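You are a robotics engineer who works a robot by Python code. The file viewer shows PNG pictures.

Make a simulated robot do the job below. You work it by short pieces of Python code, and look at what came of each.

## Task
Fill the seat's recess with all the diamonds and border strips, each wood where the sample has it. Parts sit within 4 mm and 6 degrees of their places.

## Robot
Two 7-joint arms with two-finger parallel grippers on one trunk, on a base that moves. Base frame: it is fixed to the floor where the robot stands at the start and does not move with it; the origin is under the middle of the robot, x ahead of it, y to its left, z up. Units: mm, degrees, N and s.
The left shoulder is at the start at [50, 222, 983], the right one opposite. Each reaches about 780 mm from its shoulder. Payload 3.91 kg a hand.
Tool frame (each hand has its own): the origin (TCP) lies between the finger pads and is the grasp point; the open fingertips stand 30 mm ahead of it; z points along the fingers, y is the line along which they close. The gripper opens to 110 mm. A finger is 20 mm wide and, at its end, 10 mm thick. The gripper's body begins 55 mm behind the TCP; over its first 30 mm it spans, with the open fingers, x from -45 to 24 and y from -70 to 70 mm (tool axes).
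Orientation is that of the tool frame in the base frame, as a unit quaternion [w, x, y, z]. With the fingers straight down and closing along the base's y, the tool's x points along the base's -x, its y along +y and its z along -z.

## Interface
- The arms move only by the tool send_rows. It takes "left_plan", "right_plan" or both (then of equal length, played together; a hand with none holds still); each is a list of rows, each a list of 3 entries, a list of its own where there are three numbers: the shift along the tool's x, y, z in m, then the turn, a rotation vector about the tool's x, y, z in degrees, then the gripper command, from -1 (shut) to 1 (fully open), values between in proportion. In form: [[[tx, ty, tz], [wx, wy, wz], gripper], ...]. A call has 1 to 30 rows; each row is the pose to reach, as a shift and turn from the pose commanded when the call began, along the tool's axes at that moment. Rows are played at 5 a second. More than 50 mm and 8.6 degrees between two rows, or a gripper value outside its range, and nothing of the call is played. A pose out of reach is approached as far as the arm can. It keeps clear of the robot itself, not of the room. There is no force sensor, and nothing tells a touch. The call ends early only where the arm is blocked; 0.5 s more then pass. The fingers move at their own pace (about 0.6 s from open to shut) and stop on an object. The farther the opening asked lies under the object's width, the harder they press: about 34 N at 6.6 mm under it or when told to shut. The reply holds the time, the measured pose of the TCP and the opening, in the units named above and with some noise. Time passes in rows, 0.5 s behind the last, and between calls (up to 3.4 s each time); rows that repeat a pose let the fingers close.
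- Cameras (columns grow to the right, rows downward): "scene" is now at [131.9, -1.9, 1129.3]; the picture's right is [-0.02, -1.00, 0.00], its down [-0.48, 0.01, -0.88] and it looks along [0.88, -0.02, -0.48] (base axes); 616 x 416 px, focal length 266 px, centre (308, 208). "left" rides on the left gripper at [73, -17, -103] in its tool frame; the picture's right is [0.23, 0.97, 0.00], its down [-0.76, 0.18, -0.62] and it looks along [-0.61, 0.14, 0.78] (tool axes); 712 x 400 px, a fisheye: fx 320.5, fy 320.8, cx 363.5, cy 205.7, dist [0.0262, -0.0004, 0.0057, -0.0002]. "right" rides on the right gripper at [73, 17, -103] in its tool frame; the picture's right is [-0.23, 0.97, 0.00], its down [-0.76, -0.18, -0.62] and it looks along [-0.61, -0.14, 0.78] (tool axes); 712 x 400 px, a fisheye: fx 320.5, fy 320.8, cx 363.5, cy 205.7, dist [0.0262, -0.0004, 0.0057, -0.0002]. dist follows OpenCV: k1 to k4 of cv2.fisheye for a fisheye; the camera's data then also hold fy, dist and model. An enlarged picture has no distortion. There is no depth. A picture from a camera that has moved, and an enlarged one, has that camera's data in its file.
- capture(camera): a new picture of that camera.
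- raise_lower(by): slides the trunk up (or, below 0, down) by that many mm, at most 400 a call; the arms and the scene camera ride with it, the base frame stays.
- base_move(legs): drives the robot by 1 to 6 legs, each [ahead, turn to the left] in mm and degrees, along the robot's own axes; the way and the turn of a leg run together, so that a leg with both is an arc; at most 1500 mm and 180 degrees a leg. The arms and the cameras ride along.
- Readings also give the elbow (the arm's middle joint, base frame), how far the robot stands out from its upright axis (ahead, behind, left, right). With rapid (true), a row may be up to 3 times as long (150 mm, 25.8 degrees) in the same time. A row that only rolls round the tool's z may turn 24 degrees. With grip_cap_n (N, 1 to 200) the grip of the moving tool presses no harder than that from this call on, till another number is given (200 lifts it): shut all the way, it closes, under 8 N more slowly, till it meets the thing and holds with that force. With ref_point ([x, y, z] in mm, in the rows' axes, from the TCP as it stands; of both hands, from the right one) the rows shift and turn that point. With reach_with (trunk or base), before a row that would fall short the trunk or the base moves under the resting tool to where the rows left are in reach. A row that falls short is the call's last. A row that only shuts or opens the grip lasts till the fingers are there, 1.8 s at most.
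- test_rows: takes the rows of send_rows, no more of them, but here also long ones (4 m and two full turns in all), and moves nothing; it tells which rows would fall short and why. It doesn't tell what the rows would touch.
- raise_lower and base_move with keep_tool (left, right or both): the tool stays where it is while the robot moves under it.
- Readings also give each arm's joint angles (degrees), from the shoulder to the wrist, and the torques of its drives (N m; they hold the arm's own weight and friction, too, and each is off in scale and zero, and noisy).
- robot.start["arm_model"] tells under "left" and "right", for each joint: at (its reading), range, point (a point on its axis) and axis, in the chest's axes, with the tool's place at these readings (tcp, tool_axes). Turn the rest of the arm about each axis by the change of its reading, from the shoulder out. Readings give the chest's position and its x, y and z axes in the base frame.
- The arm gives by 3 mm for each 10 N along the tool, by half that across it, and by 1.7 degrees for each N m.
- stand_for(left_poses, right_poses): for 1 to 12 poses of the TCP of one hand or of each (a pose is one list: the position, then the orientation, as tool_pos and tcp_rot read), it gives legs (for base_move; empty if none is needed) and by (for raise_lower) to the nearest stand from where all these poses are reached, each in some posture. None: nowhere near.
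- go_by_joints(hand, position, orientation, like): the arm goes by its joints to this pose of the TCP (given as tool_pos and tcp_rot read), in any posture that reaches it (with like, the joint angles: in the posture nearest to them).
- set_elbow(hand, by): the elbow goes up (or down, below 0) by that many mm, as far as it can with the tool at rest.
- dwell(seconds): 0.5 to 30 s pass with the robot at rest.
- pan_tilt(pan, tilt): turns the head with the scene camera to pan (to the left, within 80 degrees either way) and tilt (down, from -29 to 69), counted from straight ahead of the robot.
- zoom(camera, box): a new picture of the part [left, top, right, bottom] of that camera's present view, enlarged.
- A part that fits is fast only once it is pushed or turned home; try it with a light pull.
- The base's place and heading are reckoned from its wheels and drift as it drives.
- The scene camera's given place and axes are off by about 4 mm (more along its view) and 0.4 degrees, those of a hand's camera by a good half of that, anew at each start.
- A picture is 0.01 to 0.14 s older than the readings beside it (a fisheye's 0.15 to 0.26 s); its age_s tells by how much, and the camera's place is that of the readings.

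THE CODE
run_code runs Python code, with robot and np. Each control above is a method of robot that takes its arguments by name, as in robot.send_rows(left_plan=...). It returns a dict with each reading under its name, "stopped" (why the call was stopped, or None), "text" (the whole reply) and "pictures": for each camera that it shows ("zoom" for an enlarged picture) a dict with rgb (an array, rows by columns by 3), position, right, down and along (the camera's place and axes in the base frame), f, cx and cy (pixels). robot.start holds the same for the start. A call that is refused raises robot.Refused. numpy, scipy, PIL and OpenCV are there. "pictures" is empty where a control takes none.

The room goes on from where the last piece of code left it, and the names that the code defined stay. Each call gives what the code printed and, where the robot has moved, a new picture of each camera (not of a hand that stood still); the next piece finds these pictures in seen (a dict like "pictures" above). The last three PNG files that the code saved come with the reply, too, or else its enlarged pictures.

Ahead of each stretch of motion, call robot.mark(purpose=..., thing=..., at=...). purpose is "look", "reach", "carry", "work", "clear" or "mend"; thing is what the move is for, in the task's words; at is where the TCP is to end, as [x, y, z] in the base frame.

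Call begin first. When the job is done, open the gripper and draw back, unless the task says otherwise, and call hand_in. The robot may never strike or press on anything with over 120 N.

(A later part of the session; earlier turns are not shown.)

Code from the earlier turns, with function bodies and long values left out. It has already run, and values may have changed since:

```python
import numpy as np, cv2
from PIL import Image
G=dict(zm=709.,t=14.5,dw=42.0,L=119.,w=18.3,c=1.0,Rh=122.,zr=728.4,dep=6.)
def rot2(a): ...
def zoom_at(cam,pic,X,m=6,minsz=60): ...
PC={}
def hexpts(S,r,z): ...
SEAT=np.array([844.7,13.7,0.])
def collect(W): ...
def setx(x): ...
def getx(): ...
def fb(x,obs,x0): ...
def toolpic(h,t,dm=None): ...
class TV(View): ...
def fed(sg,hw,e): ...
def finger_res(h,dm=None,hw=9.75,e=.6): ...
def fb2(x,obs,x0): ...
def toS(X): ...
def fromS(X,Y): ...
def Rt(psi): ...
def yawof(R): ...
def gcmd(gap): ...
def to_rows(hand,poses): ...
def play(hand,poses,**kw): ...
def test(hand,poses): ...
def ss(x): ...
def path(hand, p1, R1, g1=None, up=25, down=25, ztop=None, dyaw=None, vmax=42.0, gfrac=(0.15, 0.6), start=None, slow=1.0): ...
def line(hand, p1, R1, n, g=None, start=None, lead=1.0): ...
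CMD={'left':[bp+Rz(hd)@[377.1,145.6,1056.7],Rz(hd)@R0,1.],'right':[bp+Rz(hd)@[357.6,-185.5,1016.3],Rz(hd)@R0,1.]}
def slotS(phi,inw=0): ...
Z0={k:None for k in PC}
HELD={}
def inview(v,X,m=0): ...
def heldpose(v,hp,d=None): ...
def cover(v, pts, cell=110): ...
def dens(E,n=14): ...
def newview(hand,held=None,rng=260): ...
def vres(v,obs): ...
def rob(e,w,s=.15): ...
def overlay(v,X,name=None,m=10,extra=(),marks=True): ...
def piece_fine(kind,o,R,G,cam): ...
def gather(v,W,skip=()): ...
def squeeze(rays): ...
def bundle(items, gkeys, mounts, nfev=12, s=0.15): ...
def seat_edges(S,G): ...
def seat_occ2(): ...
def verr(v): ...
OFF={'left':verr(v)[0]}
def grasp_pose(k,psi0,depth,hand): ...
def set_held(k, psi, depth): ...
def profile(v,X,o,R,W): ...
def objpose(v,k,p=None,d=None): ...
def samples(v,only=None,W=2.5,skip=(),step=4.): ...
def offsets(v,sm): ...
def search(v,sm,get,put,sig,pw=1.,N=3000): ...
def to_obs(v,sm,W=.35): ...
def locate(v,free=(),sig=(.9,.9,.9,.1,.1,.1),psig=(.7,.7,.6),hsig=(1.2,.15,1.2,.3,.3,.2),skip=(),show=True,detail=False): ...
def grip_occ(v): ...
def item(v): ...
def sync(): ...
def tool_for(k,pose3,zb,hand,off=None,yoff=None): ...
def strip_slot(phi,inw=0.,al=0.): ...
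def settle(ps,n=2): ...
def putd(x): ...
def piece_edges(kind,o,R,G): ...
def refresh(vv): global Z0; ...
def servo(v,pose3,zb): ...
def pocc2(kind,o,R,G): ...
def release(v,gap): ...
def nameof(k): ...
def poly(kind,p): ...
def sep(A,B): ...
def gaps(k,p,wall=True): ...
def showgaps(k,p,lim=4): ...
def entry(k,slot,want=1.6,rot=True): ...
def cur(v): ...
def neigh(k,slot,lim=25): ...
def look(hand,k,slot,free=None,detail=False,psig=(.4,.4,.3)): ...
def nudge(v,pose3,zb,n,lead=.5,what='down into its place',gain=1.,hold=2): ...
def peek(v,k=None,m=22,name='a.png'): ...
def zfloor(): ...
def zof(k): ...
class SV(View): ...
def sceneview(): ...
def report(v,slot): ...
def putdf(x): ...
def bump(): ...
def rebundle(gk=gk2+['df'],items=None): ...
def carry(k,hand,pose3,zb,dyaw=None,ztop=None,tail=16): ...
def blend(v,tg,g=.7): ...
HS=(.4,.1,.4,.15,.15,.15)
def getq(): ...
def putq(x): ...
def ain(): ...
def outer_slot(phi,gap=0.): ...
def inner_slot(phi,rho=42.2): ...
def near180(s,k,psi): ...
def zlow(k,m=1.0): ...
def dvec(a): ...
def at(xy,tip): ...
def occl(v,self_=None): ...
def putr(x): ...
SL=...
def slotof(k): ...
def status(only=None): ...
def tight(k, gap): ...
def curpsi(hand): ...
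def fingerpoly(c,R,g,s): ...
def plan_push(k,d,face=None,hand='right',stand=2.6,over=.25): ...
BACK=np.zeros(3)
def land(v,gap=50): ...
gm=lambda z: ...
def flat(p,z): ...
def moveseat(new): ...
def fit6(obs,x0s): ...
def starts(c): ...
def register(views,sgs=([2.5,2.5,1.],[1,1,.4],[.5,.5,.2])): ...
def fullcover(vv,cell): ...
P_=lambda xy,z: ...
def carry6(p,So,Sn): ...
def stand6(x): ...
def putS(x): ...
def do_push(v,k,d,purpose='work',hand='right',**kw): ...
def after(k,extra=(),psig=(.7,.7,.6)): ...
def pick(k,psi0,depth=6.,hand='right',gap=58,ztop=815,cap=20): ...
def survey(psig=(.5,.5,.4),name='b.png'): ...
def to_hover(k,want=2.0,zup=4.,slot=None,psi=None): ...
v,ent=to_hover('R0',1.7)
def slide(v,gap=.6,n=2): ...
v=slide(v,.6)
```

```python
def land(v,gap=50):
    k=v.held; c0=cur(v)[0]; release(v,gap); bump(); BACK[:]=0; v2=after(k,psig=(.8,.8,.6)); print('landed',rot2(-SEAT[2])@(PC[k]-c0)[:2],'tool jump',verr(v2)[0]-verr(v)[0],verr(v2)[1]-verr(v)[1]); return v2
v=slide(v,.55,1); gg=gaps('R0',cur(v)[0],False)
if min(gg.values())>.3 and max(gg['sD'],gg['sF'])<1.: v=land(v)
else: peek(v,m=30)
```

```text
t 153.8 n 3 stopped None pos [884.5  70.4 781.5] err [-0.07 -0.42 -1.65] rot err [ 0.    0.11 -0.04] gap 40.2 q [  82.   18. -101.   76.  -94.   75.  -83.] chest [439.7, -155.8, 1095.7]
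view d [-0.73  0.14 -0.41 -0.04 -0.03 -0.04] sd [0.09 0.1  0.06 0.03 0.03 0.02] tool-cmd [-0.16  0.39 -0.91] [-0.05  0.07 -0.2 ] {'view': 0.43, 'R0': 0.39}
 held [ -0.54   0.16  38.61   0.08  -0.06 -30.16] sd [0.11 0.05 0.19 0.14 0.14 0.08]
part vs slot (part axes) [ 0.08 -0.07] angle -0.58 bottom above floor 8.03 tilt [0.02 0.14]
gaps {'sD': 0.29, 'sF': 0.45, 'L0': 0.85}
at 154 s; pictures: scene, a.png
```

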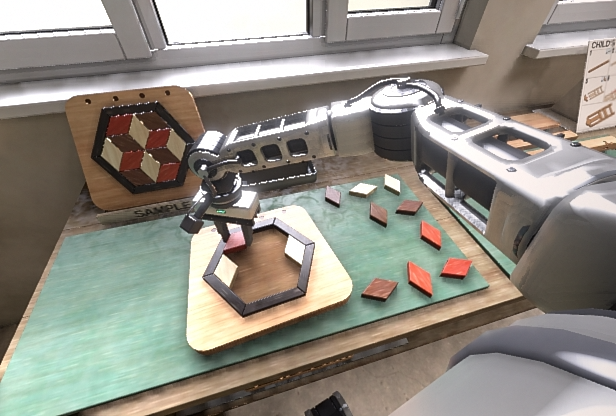

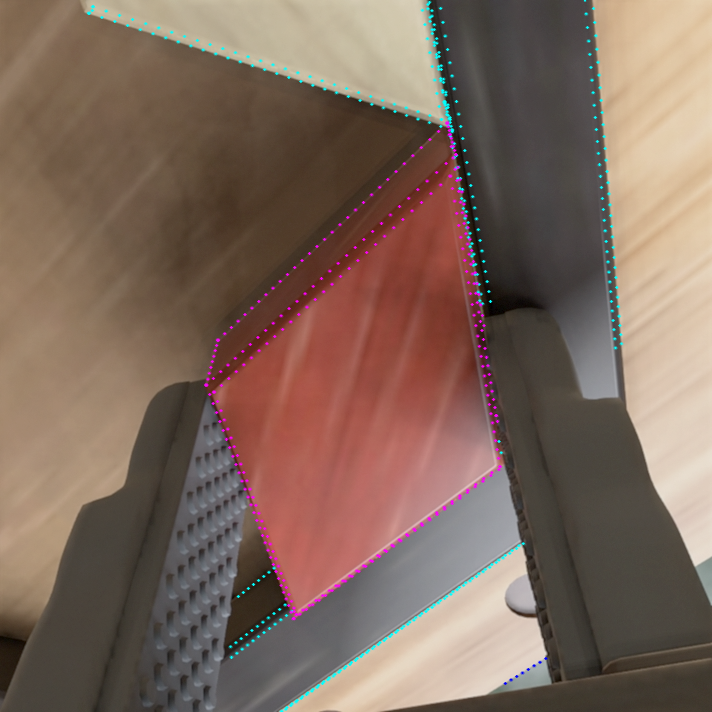

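```python
v=land(v)
```

```text
t 154.4 n 1 stopped None pos [884.5  70.4 781.4] err [-0.07 -0.42 -1.75] rot err [ 0.    0.11 -0.04] gap 50.2 q [  82.   18. -101.   76.  -94.   75.  -83.] chest [439.7, -155.8, 1095.7]
view d [-0.81  0.1  -0.5  -0.03 -0.01 -0.06] sd [0.11 0.15 0.07 0.04 0.03 0.03] tool-cmd [-0.38  0.4  -0.99] [-0.05  0.09 -0.16] {'view': 0.41, 'R0': 0.38, 'L0': 0.45}
 moved R0 [-0.07  0.11  0.16]
 moved L0 [-0.03 -0.06  0.36]
L0 [ 0.19 -0.37] 0.03 {'sA': -0.59, 'sD': -0.19, 'R0': 0.95}
R0 [-1.27 -0.34] -0.42 {'sD': 0.28, 'sF': 0.49, 'L0': 0.95}
landed [-0.01  0.13] tool jump [-0.22  0.01 -0.08] [0.   0.02 0.04]
at 154 s; pictures: scene, right, a.png
```

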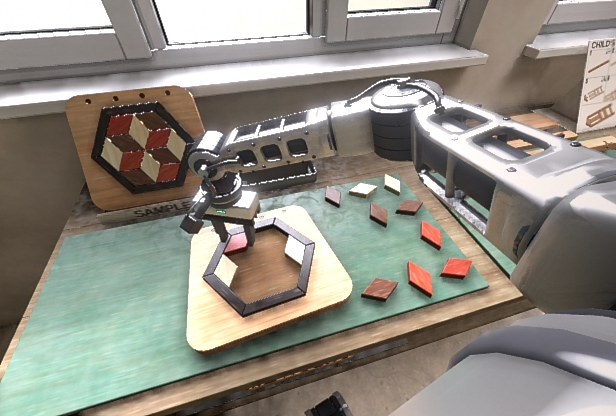

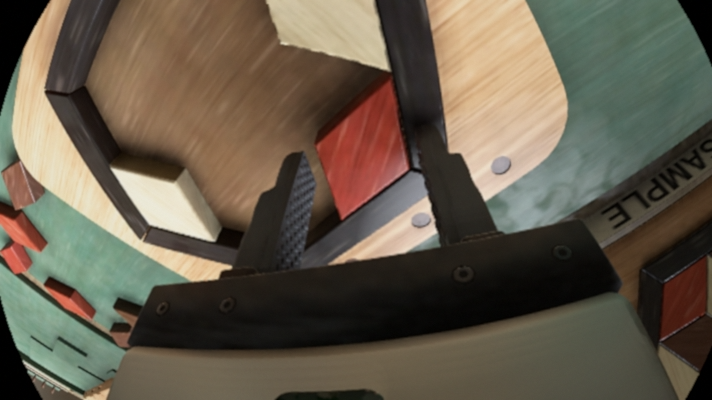

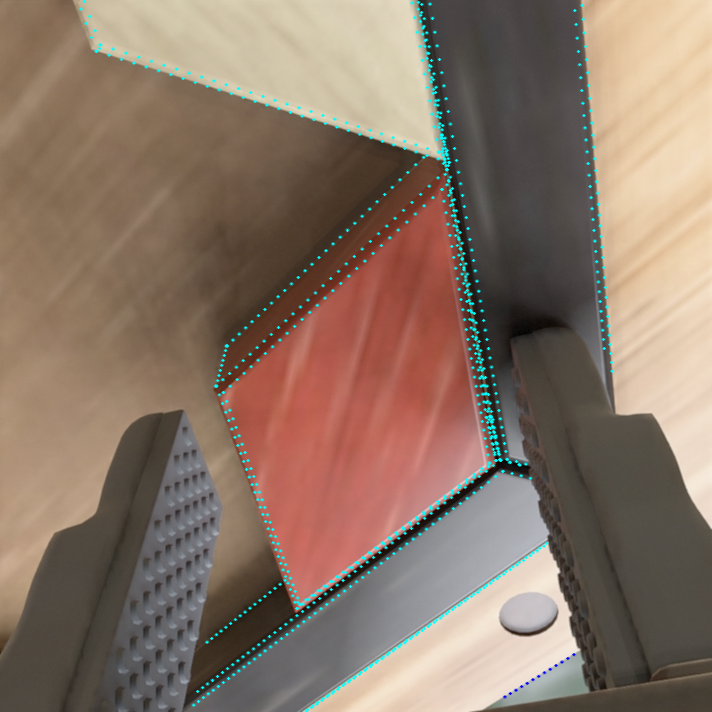

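```python
def outer_run(k,psi0,psi1=None):
    v=pick(k,psi0,5.6); sv=sceneview(); locate(sv,skip=[j for j in PC if Z0[j]!='in'],show=False); print('scene d',sv.d,'max',max(np.abs(np.median(e)) for e in vres(sv,sv.obs)).round(2),len(sv.obs)); assert len(sv.obs)>30
    v,ent=to_hover(k,1.7,psi=psi1)
    if min(gaps(k,cur(v)[0]).values())>-.5:
        nudge(v,blend(v,ent,.5),zlow(k,1.),4)
        v=look('right',k,ent,psig=(.3,.3,.2))
    peek(v,m=30); return v
v=outer_run('R3',-59)
```

```text
t 158.9 n 18 stopped None pos [ 889.4 -396.2  759.3] err [-3.69 -0.69 -0.27] rot err [ 0.    0.   -0.01] gap 40.2 q [  80.  105. -114.  119. -106.   60.  -95.] chest [439.7, -155.8, 1095.6]
view d [ 0.64  0.2  -0.34  0.09  0.06  0.06] sd [0.09 0.21 0.14 0.07 0.03 0.03] tool-cmd [-2.51 -0.5  -0.64] [ 0.11  0.06 -0.02] {'view': 0.41, 'R3': 0.45}
 held [ -0.13   0.1   41.42   0.02  -0.03 -29.92] sd [0.11 0.05 0.2  0.11 0.11 0.09]
part now [ 890.71 -395.91  -61.5 ] 717.5166102823512 was [ 891.79 -394.41  -61.56] mat 717.79
scene d [-0.08  0.11 -0.29 -0.02 -0.03 -0.02] max 0.34 61
entry [1.64 1.59] 1.7
t 162.8 n 19 stopped None pos [809.2 -50.1 797.1] err [-0.23  0.1  -1.3 ] rot err [-0.11  0.12 -0.07] gap 40.2 q [  83.   39. -104.  116. -103.   76.  -64.] chest [439.7, -155.8, 1095.6]
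view d [-0.6   0.2  -0.49  0.13  0.02 -0.12] sd [0.07 0.11 0.03 0.03 0.01 0.01] tool-cmd [-0.3   0.31 -1.04] [-0.08  0.23 -0.16] {'view': 0.39, 'R3': 0.41}
 held [ -0.16   0.02  41.44  -0.03  -0.07 -29.96] sd [0.1  0.05 0.19 0.14 0.14 0.08]
part vs slot (part axes) [ 1.23 -0.32] angle -0.20 bottom above floor 20.31 tilt [0.15 0.05]
gaps {'sB': 2.12, 'sC': 0.91, 'L1': 0.47}
t 164.1 n 6 stopped None pos [807.5 -48.5 783.8] err [-1.33  1.29 -0.02] rot err [-0.11  0.12 -0.17] gap 40.2 q [  82.   38. -105.  115. -105.   75.  -63.] chest [439.7, -155.8, 1095.6]
view d [ 0.21 -0.39  0.39  0.03  0.02 -0.08] sd [0.1  0.13 0.03 0.04 0.02 0.01] tool-cmd [-2.48  1.09 -0.06] [-0.08  0.17 -0.23] {'view': 0.41, 'sB': 0.33, 'sC': 0.43, 'L1': 0.44, 'R3': 0.35}
 moved sB [ 0.14  0.2  -0.06]
 moved sC [ 0.05 -0.1  -0.06]
 moved L1 [0.04 0.04 0.11]
 held [ -0.06   0.03  41.3   -0.    -0.05 -29.97] sd [0.12 0.05 0.22 0.14 0.14 0.09]
part vs slot (part axes) [-1.81 -0.83] angle -0.18 bottom above floor 6.86 tilt [0.12 0.08]
gaps {'sB': -0.04, 'sC': 2.1, 'L1': 3.58}
at 164 s; pictures: scene, right, a.png
```

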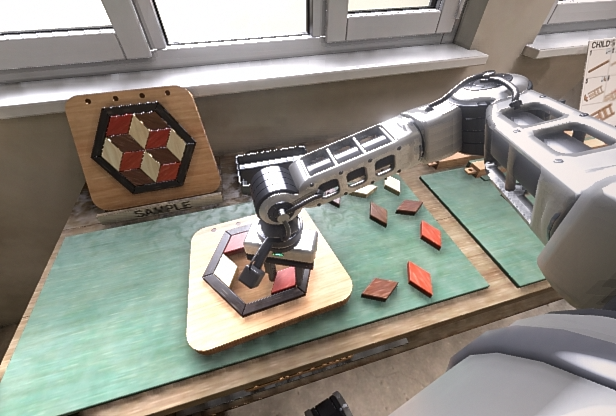

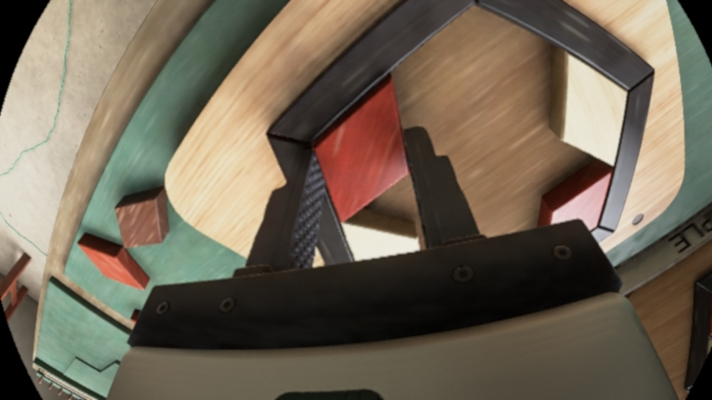

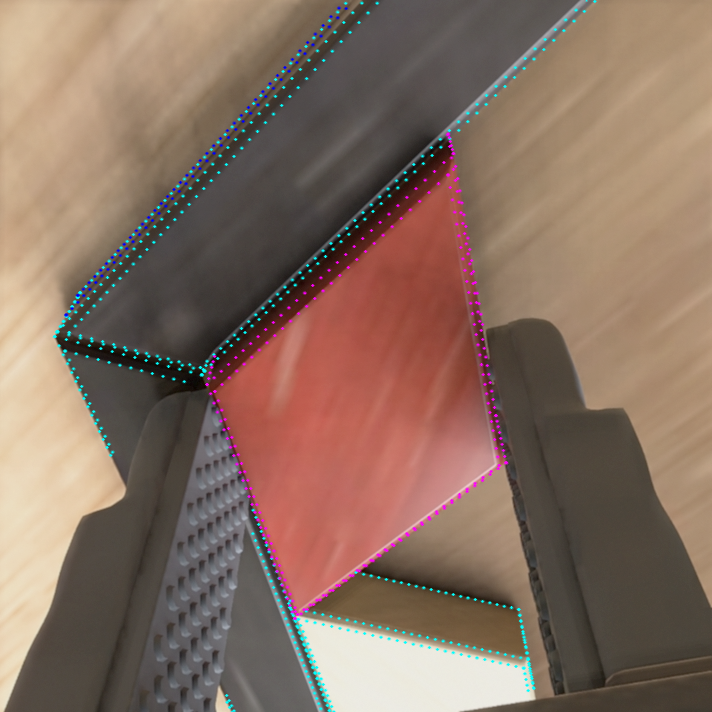

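```python
def strips_of(k): return [j for j in SL if SL[j][0]=='s' and abs((SL[j][1]-SL[k][1]+180)%360-180)<40]
def okrel(v,lo=.2,hi=.8):
    gg=gaps(v.held,cur(v)[0],False); return min(gg.values())>lo and max(gg[j] for j in strips_of(v.held))<hi
v=slide(v,.4)
if okrel(v): v=land(v)
else: peek(v,m=30)
```

```text
t 165.0 n 4 stopped None pos [808.9 -49.6 781.9] err [-1.4   2.12 -0.74] rot err [-0.11  0.12  0.11] gap 40.2 q [  82.   39. -105.  114. -105.   74.  -64.] chest [439.7, -155.8, 1095.6]
view d [-0.63  0.79 -0.43  0.1  -0.   -0.08] sd [0.06 0.1  0.03 0.03 0.01 0.01] tool-cmd [-1.27  1.95 -0.38] [-0.09  0.16  0.12] {'view': 0.39, 'R3': 0.37}
 held [ -0.02   0.03  41.25   0.    -0.03 -29.91] sd [0.11 0.05 0.2  0.14 0.14 0.08]
part vs slot (part axes) [0.46 1.25] angle 0.41 bottom above floor 5.41 tilt [0.13 0.09]
gaps {'sB': 1.46, 'sC': 1.23, 'L1': 0.77}
at 165 s; pictures: scene, a.png
```

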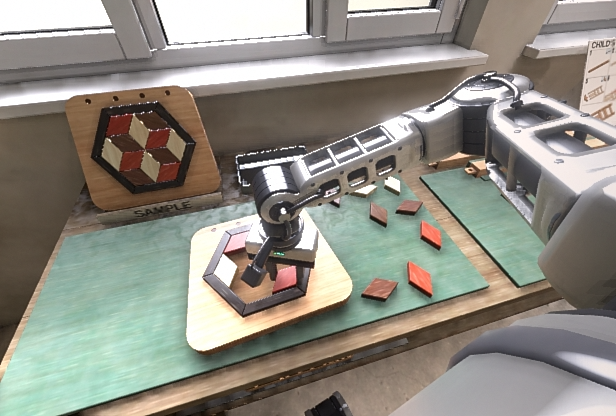

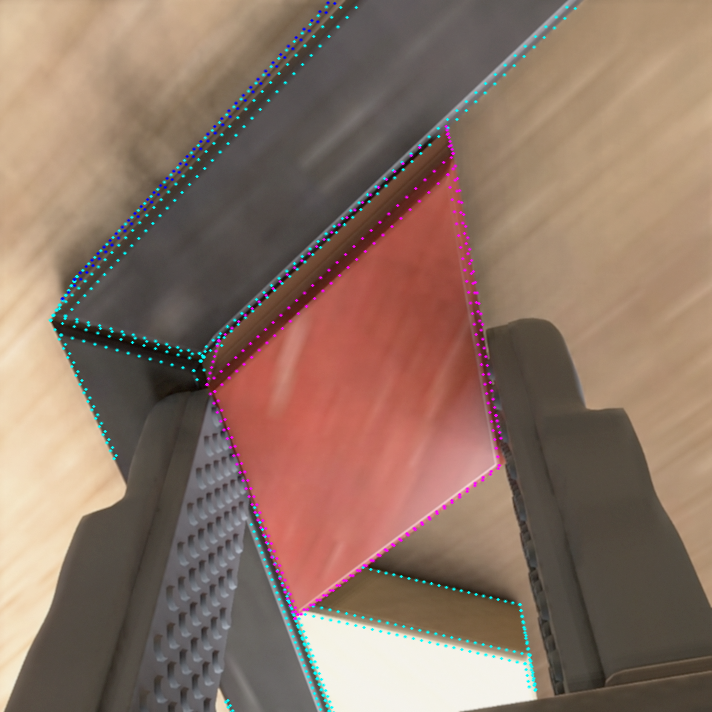

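```python
def slide(v,gap=.45,n=2,m=1.2):
    k=v.held; tg=near180(tight(k,gap),k,curpsi('right')); c,_=cur(v); tg[2]=c[2]+.6*((tg[2]-c[2]+90)%180-90); nudge(v,tg,zlow(k,m),n,lead=1,what='into its corner')
    return look('right',k,tg,free=[])
v=slide(v,.4,1)
if okrel(v): v=land(v)
else: peek(v,m=30)
```

```text
t 165.7 n 3 stopped None pos [808.6 -51.5 782.7] err [-0.52  1.1  -0.66] rot err [ 0.    0.11 -0.22] gap 40.2 q [  82.   39. -105.  115. -105.   75.  -63.] chest [439.7, -155.8, 1095.6]
view d [-0.4  -0.76 -1.02  0.07  0.27 -0.46] sd [0.06 0.1  0.03 0.03 0.01 0.01] tool-cmd [-0.97  1.6  -0.32] [-0.07  0.16  0.35] {'view': 0.39, 'R3': 0.34}
 held [ -0.08   0.09  41.42   0.02  -0.03 -29.88] sd [0.12 0.05 0.22 0.14 0.14 0.08]
part vs slot (part axes) [ 0.39 -0.17] angle 0.25 bottom above floor 6.02 tilt [0.14 0.08]
gaps {'sB': 0.19, 'sC': 0.03, 'L1': 0.85}
at 166 s; pictures: scene, a.png
```

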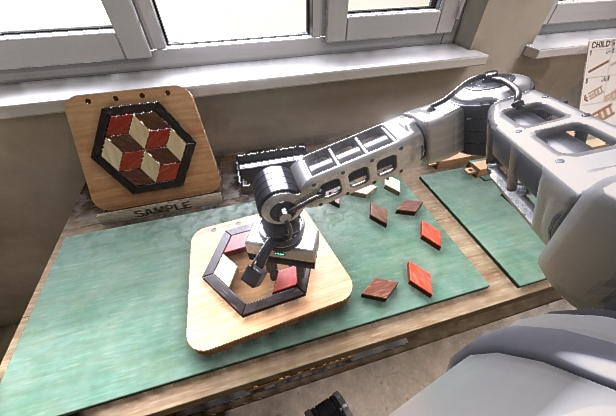

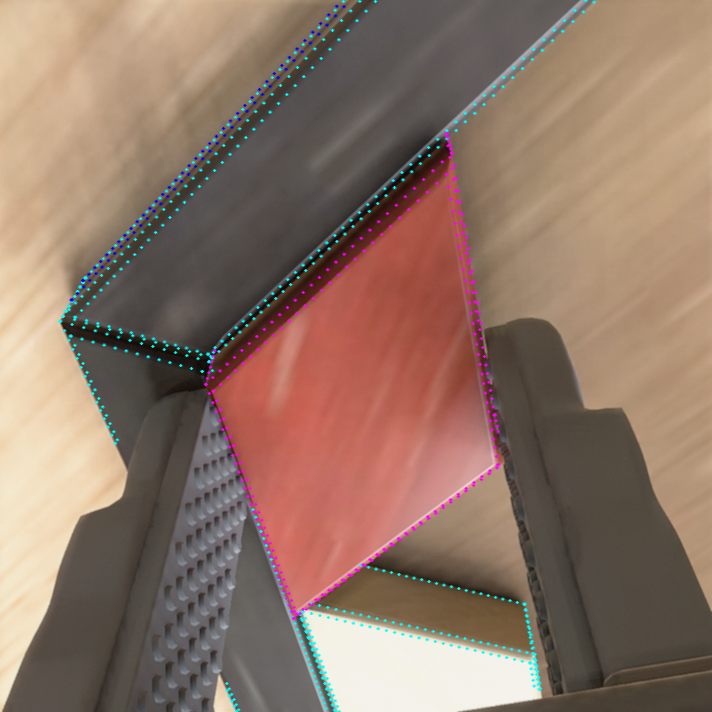

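```python
v=land(v)
```

```text
t 166.3 n 1 stopped None pos [808.6 -51.5 782.7] err [-0.52  1.1  -0.66] rot err [ 0.    0.11 -0.22] gap 50.4 q [  82.   39. -105.  115. -105.   75.  -63.] chest [439.7, -155.8, 1095.6]
view d [ 0.31 -0.77 -1.    0.06 -0.02 -0.08] sd [0.07 0.1  0.03 0.04 0.01 0.01] tool-cmd [-0.92  1.6  -0.33] [-0.05  0.15 -0.14] {'view': 0.38, 'R3': 0.42, 'L1': 0.44}
 moved R3 [ 0.09  0.02 -0.32]
 moved L1 [-0.03  0.03  0.3 ]
L1 [-0.38  0.57] 0.59 {'sC': -0.24, 'sE': 0.46, 'R3': 0.94}
R3 [ 0.69 -0.1 ] 0.09 {'sB': 0.48, 'sC': 0.13, 'L1': 0.94}
landed [ 0.09 -0.02] tool jump [ 0.05  0.   -0.01] [ 0.01 -0.01 -0.49]
at 166 s; pictures: scene, right, a.png
```

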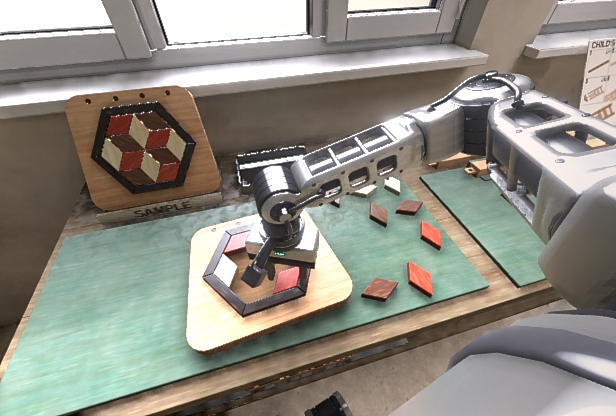

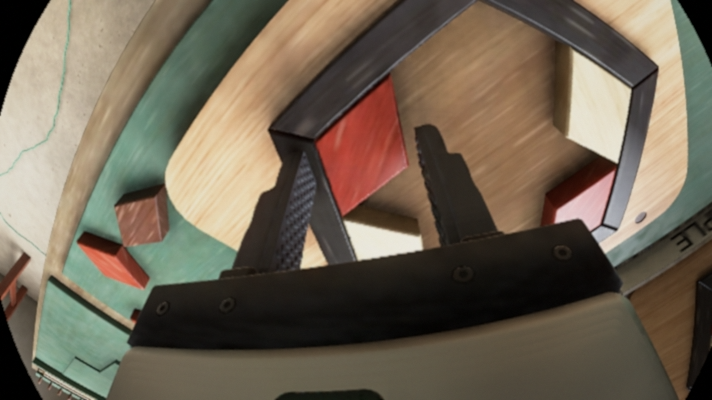

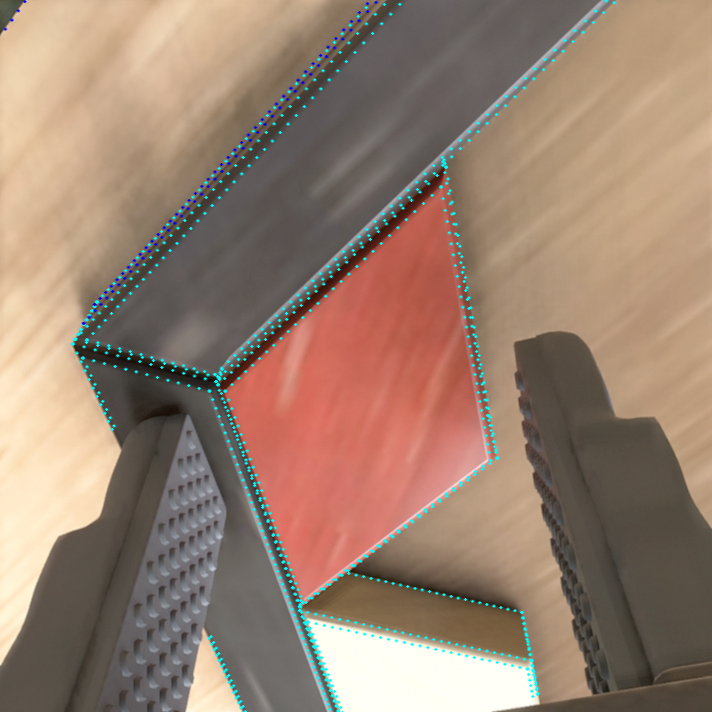

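```python
OFF['right']=np.array([-1.5,1.3,-.7])
def outer_run(k,psi0,psi1=None,ztop=815):
    o=OFF['right'].copy(); OFF['right']=np.array([-1.6,.3,-1.1]); v=pick(k,psi0,5.8,ztop=ztop); OFF['right']=o
    sv=sceneview(); locate(sv,skip=[j for j in PC if Z0[j]!='in'],show=False); print('scene d',sv.d,len(sv.obs)); assert len(sv.obs)>30
    v,ent=to_hover(k,1.7,psi=psi1)
    if min(gaps(k,cur(v)[0]).values())>-1:
        nudge(v,blend(v,ent,.15),zlow(k,1.),4)
        v=look('right',k,ent,free=[])
    peek(v,m=30); return v
v=outer_run('B3',-63,-90,ztop=808)
```

```text
t 169.6 n 11 stopped None pos [ 825.4 -232.3  760.4] err [0.95 0.48 1.13] rot err [0.07 0.22 0.05] gap 40.3 q [  76.   77. -111.  132. -117.   67.  -48.] chest [439.7, -155.8, 1096.0]
view d [-0.8   0.24 -0.53  0.   -0.02 -0.03] sd [0.36 0.23 0.11 0.09 0.08 0.06] tool-cmd [-1.21  0.56  0.65] [ 0.09  0.3  -0.11] {'view': 0.53, 'B3': 0.41}
 held [  0.91   0.09  41.95  -0.01  -0.05 150.1 ] sd [0.11 0.05 0.22 0.11 0.11 0.09]
part now [ 822.33 -231.56  114.92] 717.9757635957288 was [ 822.85 -232.48  114.92] mat 717.79
scene d [ 0.03 -0.01 -0.21 -0.04 -0.04 -0.03] 63
entry [ 2.07 -1.22] 1.4621443992591463
t 173.1 n 17 stopped None pos [777.3  10.8 797.5] err [-0.58 -0.52 -0.93] rot err [0.16 0.04 0.05] gap 40.3 q [  80.   26. -100.  108. -103.   79.    1.] chest [438.9, -155.8, 1096.6]
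view d [-0.77  0.24  1.2   0.07  0.16 -0.06] sd [0.11 0.12 0.07 0.04 0.03 0.02] tool-cmd [-0.95 -0.31 -1.61] [ 0.32 -0.04  0.09] {'view': 0.36, 'B3': 0.37}
 held [  0.83   0.04  41.95  -0.03  -0.06 150.06] sd [0.11 0.05 0.2  0.14 0.14 0.09]
part vs slot (part axes) [-1.45 -0.62] angle 0.05 bottom above floor 19.28 tilt [-0.09 -0.28]
gaps {'sA': 2.7, 'sB': 1.56, 'L0': 2.91, 'R3': 0.02}
t 174.4 n 6 stopped None pos [777.1  12.3 782.5] err [-0.72  0.52 -1.89] rot err [0.16 0.04 0.06] gap 40.3 q [  78.   26. -101.  106. -105.   78.    1.] chest [438.9, -155.8, 1096.6]
view d [-1.27 -1.32 -1.54 -0.02 -0.01  0.13] sd [0.11 0.12 0.07 0.04 0.03 0.02] tool-cmd [-1.2   0.9  -1.31] [ 0.17 -0.   -0.17] {'view': 0.37, 'B3': 0.35}
 held [  1.05  -0.01  41.65   0.    -0.09 150.01] sd [0.12 0.05 0.21 0.14 0.14 0.09]
part vs slot (part axes) [ 0.26 -0.09] angle -0.27 bottom above floor 5.82 tilt [-0.04 -0.09]
gaps {'sA': 1.58, 'sB': 1.95, 'L0': 1.21, 'R3': 1.72}
at 174 s; pictures: scene, right, a.png
```

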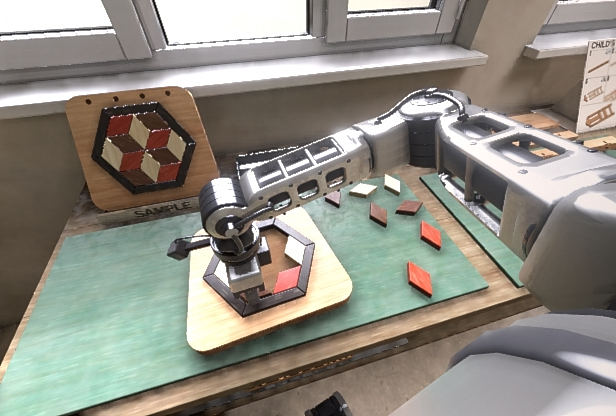

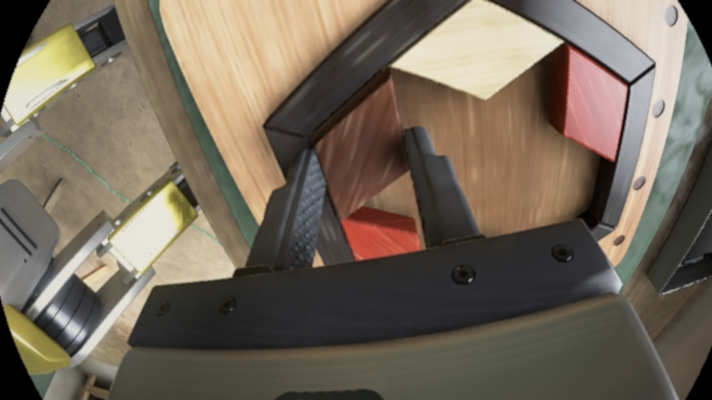

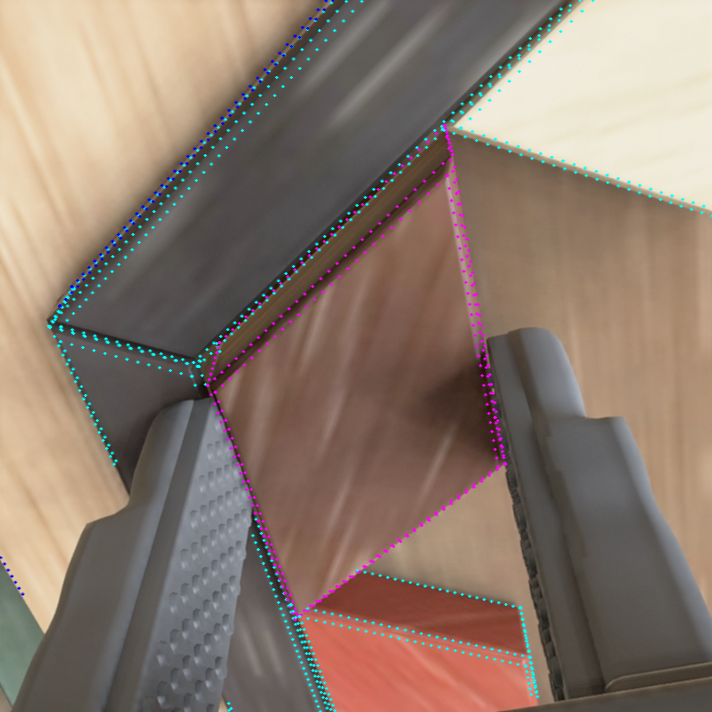

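```python
PC['sA']=strip_slot(120,.15,.4); locate(v,free=['sA','sB'],psig=(.25,.25,.15),hsig=HS); status(['sA','sB'])
def finish_outer(v,tries=2):
    for i in range(tries):
        v=slide(v,.4,2 if i==0 else 1)
        if okrel(v,.08,.75): return land(v)
        if min(gaps(v.held,cur(v)[0],False).values())<=.08: break
    peek(v,m=30); return v
v=finish_outer(v)
```

```text
view d [-1.16 -1.23 -1.46  0.01 -0.01  0.1 ] sd [0.12 0.13 0.07 0.05 0.03 0.02] tool-cmd [-1.08  0.86 -1.36] [ 0.19  0.02 -0.15] {'view': 0.42, 'sA': 0.25, 'sB': 0.28, 'B3': 0.35}
 moved sA [ 0.36 -0.23 -0.05]
 moved sB [-0.07  0.17 -0.12]
 held [  1.22  -0.03  41.21   0.01  -0.04 149.98] sd [0.11 0.05 0.2  0.14 0.14 0.08]
sA [-0.06 -0.7 ] -0.05 {'sB': -0.37, 'sD': 0.56, 'L0': -0.21, 'w1': 1.14, 'w2': 0.52, 'w3': 0.41}
sB [0.18 0.52] -0.33 {'sA': -0.37, 'sC': 0.96, 'R3': 0.47, 'w2': 0.25, 'w3': -0.16, 'w4': 0.91}
t 175.3 n 4 stopped None pos [775.3  11.2 782.6] err [-1.06 -0.29 -1.74] rot err [ 0.16  0.04 -0.11] gap 40.3 q [  78.   26. -101.  107. -105.   78.    1.] chest [438.9, -155.8, 1096.6]
view d [-0.03 -0.36  0.08 -0.07  0.06  0.02] sd [0.11 0.13 0.07 0.04 0.03 0.02] tool-cmd [-0.12  0.14 -2.39] [ 0.15 -0.09 -0.08] {'view': 0.36, 'B3': 0.37}
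 held [  1.21   0.06  41.46   0.02  -0.   150.08] sd [0.11 0.05 0.2  0.14 0.14 0.08]
part vs slot (part axes) [-0.53 -1.14] angle 0.17 bottom above floor 4.89 tilt [-0.07 -0.14]
gaps {'sA': 1.62, 'sB': 1.12, 'L0': 2.11, 'R3': 0.82}
t 176.0 n 3 stopped None pos [774.2  13.7 783.6] err [-1.11  1.52 -1.77] rot err [ 0.16  0.04 -0.08] gap 40.3 q [  78.   26. -101.  107. -105.   78.    1.] chest [438.9, -155.8, 1096.6]
view d [-0.17 -0.04  0.68 -0.05  0.07 -0.03] sd [0.1  0.12 0.06 0.04 0.03 0.02] tool-cmd [-0.63  0.55 -2.46] [ 0.13 -0.09 -0.12] {'view': 0.36, 'B3': 0.32}
 held [  1.17   0.08  41.55   0.02  -0.02 150.1 ] sd [0.12 0.05 0.2  0.14 0.14 0.09]
part vs slot (part axes) [0.46 0.44] angle -0.02 bottom above floor 5.75 tilt [-0.08 -0.1 ]
gaps {'sA': -0.22, 'sB': 0.24, 'L0': 1.18, 'R3': 1.81}
at 176 s; pictures: scene, a.png
```

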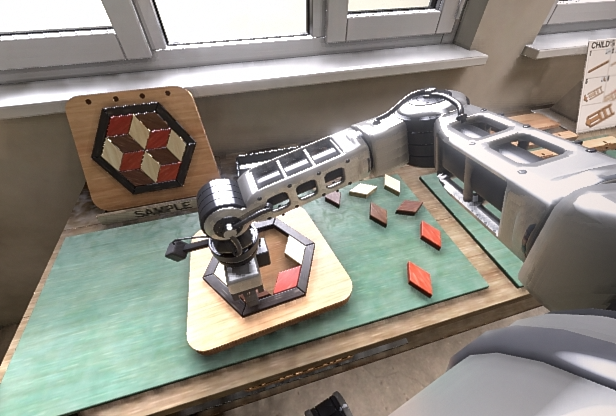

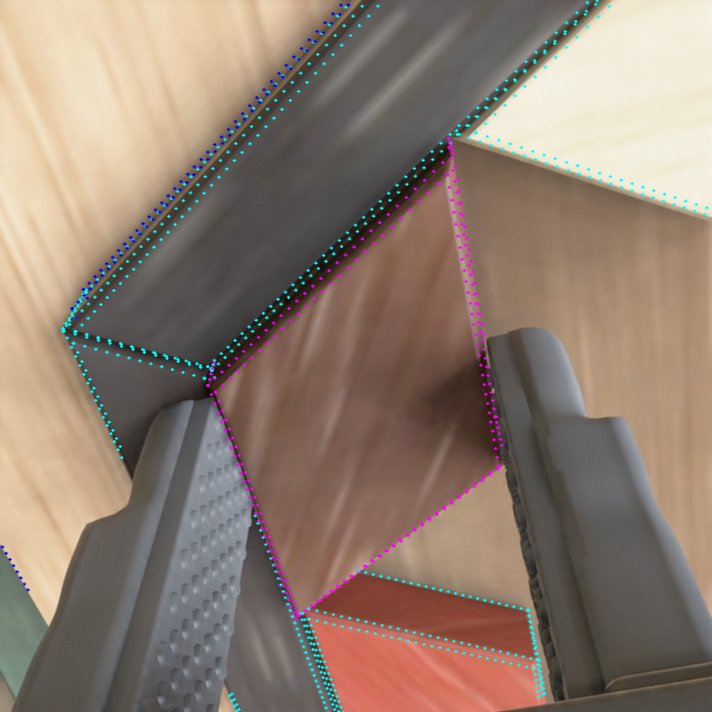

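```python
locate(v,free=['sA','sB','L0','R3'],psig=(.35,.35,.2),hsig=HS); status(['sA','sB','L0','R3']); print(showgaps('B3',cur(v)[0]))
o,R=heldpose(v,HELD['B3']); A=poly('d',cur(v)[0]); i=np.argsort([np.linalg.norm(a-v.pose()[0][:2]) for a in A])[:2]
X=np.array([[*A[j],zfloor()+G['t']] for j in i]); z=zoom_at('right',v.cp(),X,8,40)
Image.fromarray(np.hstack([(255*(z['rgb']/255.)**.5).astype(np.uint8),overlay(v,X,None,8)])).save('a.png')
```

```text
view d [-0.13 -0.49  0.07  0.02 -0.05  0.13] sd [0.13 0.16 0.09 0.06 0.03 0.03] tool-cmd [-1.05  1.33 -2.35] [ 0.2  -0.07 -0.31] {'view': 0.44, 'sA': 0.24, 'sB': 0.27, 'L0': 0.46, 'R3': 0.29, 'B3': 0.32}
 moved sA [ 0.23 -0.15 -0.13]
 moved sB [-0.1  -0.15 -0.12]
 moved L0 [-0.55 -0.03 -0.11]
 moved R3 [-0.31  0.14 -0.07]
 held [  1.16   0.07  41.56   0.02  -0.03 150.09] sd [0.12 0.05 0.2  0.14 0.14 0.09]
sA [ 0.08 -0.94] -0.18 {'sB': -0.34, 'sD': 0.34, 'L0': -1.02, 'w1': 1.33, 'w2': 0.67, 'w3': 0.5}
sB [0.02 0.43] -0.44 {'sA': -0.34, 'sC': 0.99, 'R3': 0.45, 'w2': 0.29, 'w3': -0.43, 'w4': 0.71}
L0 [-0.31 -0.14] -0.08 {'sA': -1.02, 'sD': -0.16, 'R0': 1.33}
R3 [0.48 0.17] 0.02 {'sB': 0.45, 'sC': 0.22, 'L1': 1.28}
{'sA': -1.18, 'sB': 0.34, 'L0': 0.55, 'R3': 2.45}
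at 176 s; pictures: a.png
```

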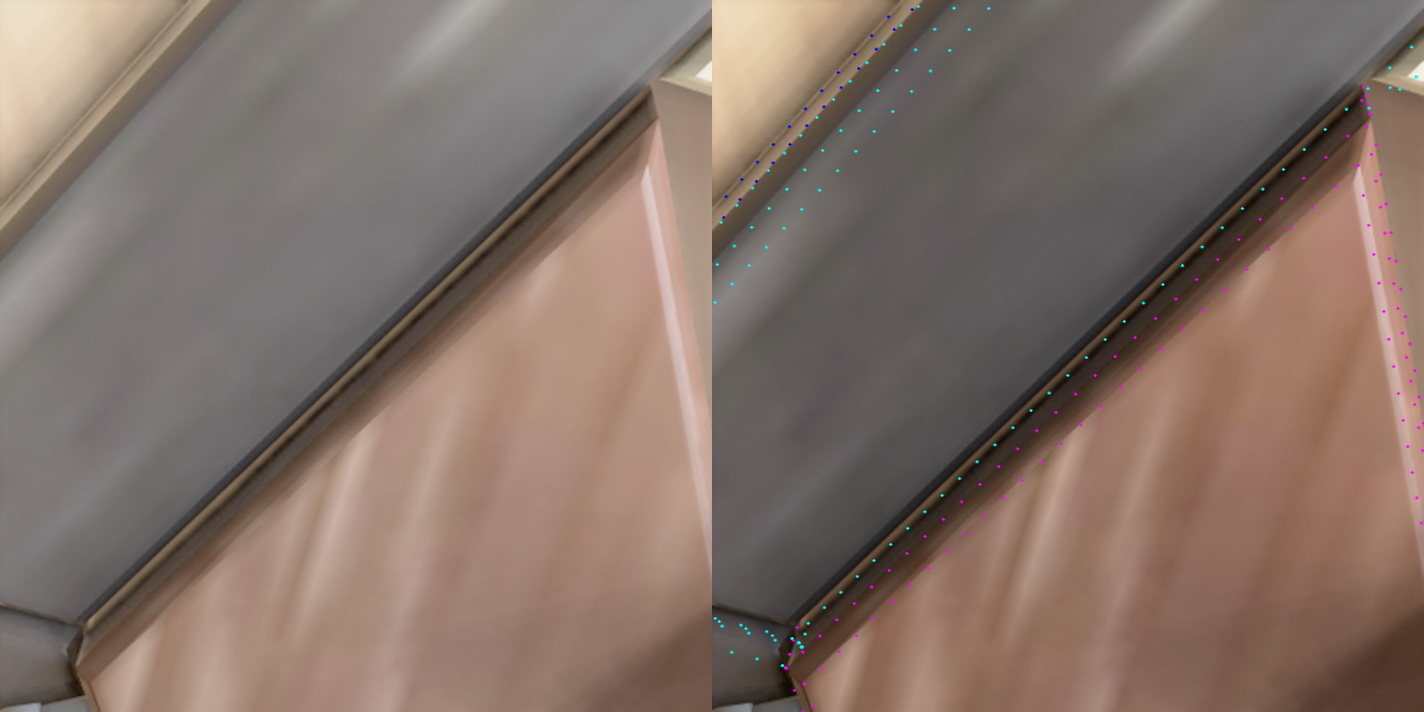

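```python
PC['sA']=strip_slot(120,.1,.3); PC['sB']=strip_slot(180,.15,-.1); PC['L0']=outer_slot(90,.2)
locate(v,hsig=HS); print(showgaps('B3',cur(v)[0]))
pc,Rc,g=CMD['right']; dd=np.r_[dvec(315)*.6,0]
robot.mark(purpose='carry',thing='brown diamond eased clear of the strip',at=(pc+dd).tolist())
play('right',settle([(pc+dd,Rc,g)],1)); v=look('right','B3',slotof('B3'),free=[]); v=land(v)
```

```text
view d [-0.49  0.03  0.78 -0.    0.13  0.02] sd [0.11 0.12 0.07 0.04 0.03 0.02] tool-cmd [-0.82  0.47 -2.56] [ 0.2  -0.14 -0.12] {'view': 0.37, 'B3': 0.32}
 held [  1.16   0.07  41.58   0.02  -0.03 150.08] sd [0.12 0.05 0.21 0.14 0.14 0.09]
{'sA': 0.16, 'sB': 0.39, 'L0': 1.21, 'R3': 1.6}
t 176.5 n 2 stopped None pos [774.8  12.5 784.2] err [-1.08  0.5  -1.17] rot err [ 0.31  0.08 -0.08] gap 40.3 q [  79.   26. -101.  107. -105.   78.    1.] chest [438.9, -155.8, 1096.6]
view d [ 0.25 -0.1   1.44  0.12  0.03 -0.11] sd [0.11 0.13 0.08 0.05 0.03 0.02] tool-cmd [-1.27  1.05 -2.02] [ 0.35  0.08 -0.02] {'view': 0.36, 'B3': 0.32}
 held [  1.14   0.08  41.58   0.02  -0.02 150.07] sd [0.12 0.05 0.2  0.14 0.14 0.09]
part vs slot (part axes) [-0.78  0.42] angle 0.08 bottom above floor 6.17 tilt [ 0.09 -0.32]
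gaps {'sA': -0.18, 'sB': 0.58, 'L0': 0.98, 'R3': 2.09}
t 177.1 n 1 stopped None pos [775.1  12.6 784.4] err [-0.78  0.6  -0.97] rot err [ 0.1  -0.06 -0.08] gap 50.1 q [  79.   26. -101.  107. -105.   78.    1.] chest [438.9, -155.9, 1096.6]
view d [-1.6  -0.42 -0.31 -0.09  0.1   0.  ] sd [0.11 0.13 0.07 0.05 0.03 0.02] tool-cmd [-1.45 -0.   -1.33] [-0.09 -0.16 -0.01] {'view': 0.37, 'B3': 0.42, 'L0': 0.43, 'R3': 0.33}
 moved B3 [ 0.01 -1.62 -0.12]
 moved L0 [-0.12 -0.27  0.06]
 moved R3 [ 0.18  0.14 -0.06]
L0 [-0.23 -0.42] 0.06 {'sA': 0.14, 'sD': 0.05, 'B3': 2.01, 'R0': 1.14}
B3 [ 0.01 -0.98] -0.04 {'sA': 0.74, 'sB': -0.16, 'L0': 2.01, 'R3': 1.03}
R3 [0.71 0.21] -0.04 {'sB': 0.55, 'sC': 0.33, 'L1': 1.19, 'B3': 1.03}
landed [-0.74 -1.44] tool jump [-0.19 -1.05  0.69] [-0.44 -0.23  0.01]
at 177 s; pictures: scene, right, a.png
```

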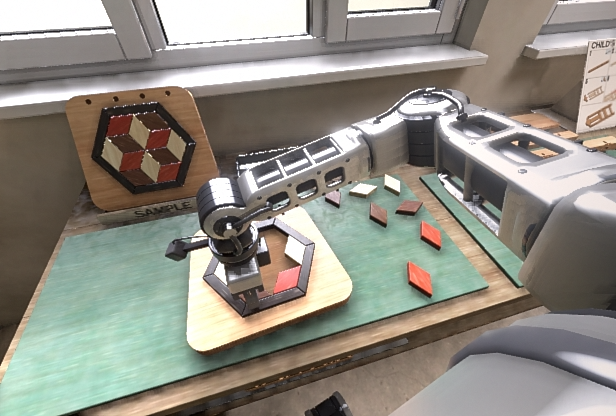

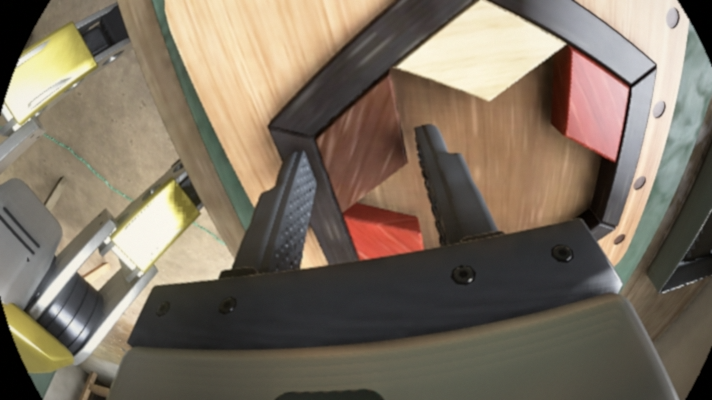

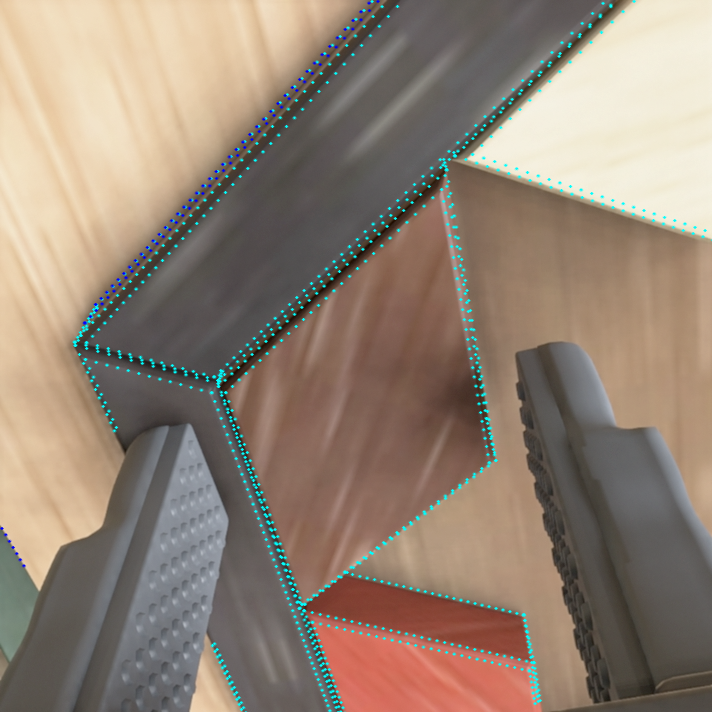

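```python
import inspect
status()
for k in PC:
    if Z0[k]!='in': print(k,np.round(PC[k],1),SL[k],Z0[k])
print(SEAT,CMD['right'][0],OFF,BACK)
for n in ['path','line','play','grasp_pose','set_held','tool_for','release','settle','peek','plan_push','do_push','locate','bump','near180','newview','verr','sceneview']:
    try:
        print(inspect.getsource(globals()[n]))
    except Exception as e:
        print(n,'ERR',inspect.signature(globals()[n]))
sv=sceneview(); Image.fromarray(robot.capture(camera='scene')['pictures']['scene']['rgb']).resize((1232,832)).save('a.png')
```

```text
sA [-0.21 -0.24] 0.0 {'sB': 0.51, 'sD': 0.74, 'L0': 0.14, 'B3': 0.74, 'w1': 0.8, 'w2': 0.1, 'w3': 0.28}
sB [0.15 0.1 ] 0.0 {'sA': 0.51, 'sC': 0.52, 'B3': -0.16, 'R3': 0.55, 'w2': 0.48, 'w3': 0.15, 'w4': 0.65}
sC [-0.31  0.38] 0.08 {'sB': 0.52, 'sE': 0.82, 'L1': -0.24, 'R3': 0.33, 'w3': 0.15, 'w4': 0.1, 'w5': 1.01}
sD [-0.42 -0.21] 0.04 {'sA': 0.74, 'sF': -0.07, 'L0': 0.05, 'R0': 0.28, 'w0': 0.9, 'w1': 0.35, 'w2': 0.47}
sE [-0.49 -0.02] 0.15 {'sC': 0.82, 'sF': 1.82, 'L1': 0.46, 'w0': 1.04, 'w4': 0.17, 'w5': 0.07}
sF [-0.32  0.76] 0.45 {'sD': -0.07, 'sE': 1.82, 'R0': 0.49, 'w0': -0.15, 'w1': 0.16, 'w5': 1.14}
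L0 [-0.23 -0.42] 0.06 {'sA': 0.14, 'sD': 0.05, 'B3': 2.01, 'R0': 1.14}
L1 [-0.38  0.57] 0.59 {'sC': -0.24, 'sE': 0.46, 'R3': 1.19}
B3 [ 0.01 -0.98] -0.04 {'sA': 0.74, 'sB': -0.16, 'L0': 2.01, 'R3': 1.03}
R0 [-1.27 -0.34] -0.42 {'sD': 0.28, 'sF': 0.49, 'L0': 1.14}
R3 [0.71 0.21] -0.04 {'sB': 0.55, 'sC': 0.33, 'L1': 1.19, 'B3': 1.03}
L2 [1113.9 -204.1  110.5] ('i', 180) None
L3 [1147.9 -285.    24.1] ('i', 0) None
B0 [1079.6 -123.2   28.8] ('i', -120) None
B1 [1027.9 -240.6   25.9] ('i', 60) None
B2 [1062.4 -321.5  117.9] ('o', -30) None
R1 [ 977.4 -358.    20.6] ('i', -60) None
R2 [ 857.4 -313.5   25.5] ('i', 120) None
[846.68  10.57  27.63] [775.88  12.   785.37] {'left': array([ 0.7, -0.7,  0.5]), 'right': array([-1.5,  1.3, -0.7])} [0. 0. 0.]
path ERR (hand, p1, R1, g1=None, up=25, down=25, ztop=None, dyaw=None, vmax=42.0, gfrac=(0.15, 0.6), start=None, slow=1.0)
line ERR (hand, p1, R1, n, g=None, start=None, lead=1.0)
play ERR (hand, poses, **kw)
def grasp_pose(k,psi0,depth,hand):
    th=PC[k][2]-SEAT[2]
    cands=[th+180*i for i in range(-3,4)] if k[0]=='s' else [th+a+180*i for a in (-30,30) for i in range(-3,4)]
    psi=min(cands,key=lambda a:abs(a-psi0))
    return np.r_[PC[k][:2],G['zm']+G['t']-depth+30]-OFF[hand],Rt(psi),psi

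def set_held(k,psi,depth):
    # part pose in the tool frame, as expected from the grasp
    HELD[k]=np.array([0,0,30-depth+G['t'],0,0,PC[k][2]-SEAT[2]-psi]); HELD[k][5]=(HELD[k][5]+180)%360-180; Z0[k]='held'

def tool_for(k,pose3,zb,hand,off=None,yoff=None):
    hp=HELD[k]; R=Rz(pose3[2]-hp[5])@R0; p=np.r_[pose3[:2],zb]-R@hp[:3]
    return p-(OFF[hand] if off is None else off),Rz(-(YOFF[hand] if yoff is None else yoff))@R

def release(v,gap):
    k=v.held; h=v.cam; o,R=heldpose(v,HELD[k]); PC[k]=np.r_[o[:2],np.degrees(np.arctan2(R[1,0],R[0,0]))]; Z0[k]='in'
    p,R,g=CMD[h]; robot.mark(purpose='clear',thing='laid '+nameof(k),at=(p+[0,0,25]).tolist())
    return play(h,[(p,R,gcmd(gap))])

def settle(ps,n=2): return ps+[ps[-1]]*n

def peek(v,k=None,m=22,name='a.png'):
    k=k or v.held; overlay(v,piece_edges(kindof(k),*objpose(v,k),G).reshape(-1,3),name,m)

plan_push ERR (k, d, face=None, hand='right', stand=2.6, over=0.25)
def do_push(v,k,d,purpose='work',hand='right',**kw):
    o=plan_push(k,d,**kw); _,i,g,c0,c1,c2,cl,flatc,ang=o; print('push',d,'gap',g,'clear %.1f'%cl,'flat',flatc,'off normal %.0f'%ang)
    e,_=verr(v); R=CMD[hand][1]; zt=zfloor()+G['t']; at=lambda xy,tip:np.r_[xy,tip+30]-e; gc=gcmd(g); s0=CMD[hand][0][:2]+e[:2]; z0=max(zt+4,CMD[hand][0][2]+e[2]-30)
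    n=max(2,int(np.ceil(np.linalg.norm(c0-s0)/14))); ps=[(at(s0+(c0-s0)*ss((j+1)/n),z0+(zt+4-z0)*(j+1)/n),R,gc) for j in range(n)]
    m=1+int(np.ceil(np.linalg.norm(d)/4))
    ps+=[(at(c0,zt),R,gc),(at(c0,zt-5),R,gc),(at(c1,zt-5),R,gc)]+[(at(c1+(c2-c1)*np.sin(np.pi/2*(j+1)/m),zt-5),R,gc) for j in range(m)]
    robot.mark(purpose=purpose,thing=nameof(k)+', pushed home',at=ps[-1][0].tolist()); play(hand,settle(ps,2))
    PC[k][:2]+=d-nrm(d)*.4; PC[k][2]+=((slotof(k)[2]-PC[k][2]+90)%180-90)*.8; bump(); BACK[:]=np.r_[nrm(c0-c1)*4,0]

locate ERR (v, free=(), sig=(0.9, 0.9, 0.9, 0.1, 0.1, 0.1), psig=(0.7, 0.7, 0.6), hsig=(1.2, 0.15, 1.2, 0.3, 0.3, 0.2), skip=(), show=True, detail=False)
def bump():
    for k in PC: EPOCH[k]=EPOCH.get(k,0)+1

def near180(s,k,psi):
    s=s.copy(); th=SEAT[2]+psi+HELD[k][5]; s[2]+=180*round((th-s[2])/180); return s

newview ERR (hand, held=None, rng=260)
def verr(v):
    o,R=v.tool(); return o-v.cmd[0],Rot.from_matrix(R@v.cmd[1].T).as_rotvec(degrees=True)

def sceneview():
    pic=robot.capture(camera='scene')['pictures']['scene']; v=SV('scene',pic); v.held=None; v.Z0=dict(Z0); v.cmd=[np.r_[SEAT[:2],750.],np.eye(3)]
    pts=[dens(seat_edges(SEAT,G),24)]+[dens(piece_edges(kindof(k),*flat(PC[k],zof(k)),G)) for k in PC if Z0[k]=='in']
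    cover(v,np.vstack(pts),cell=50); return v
at 177 s; pictures: a.png
```

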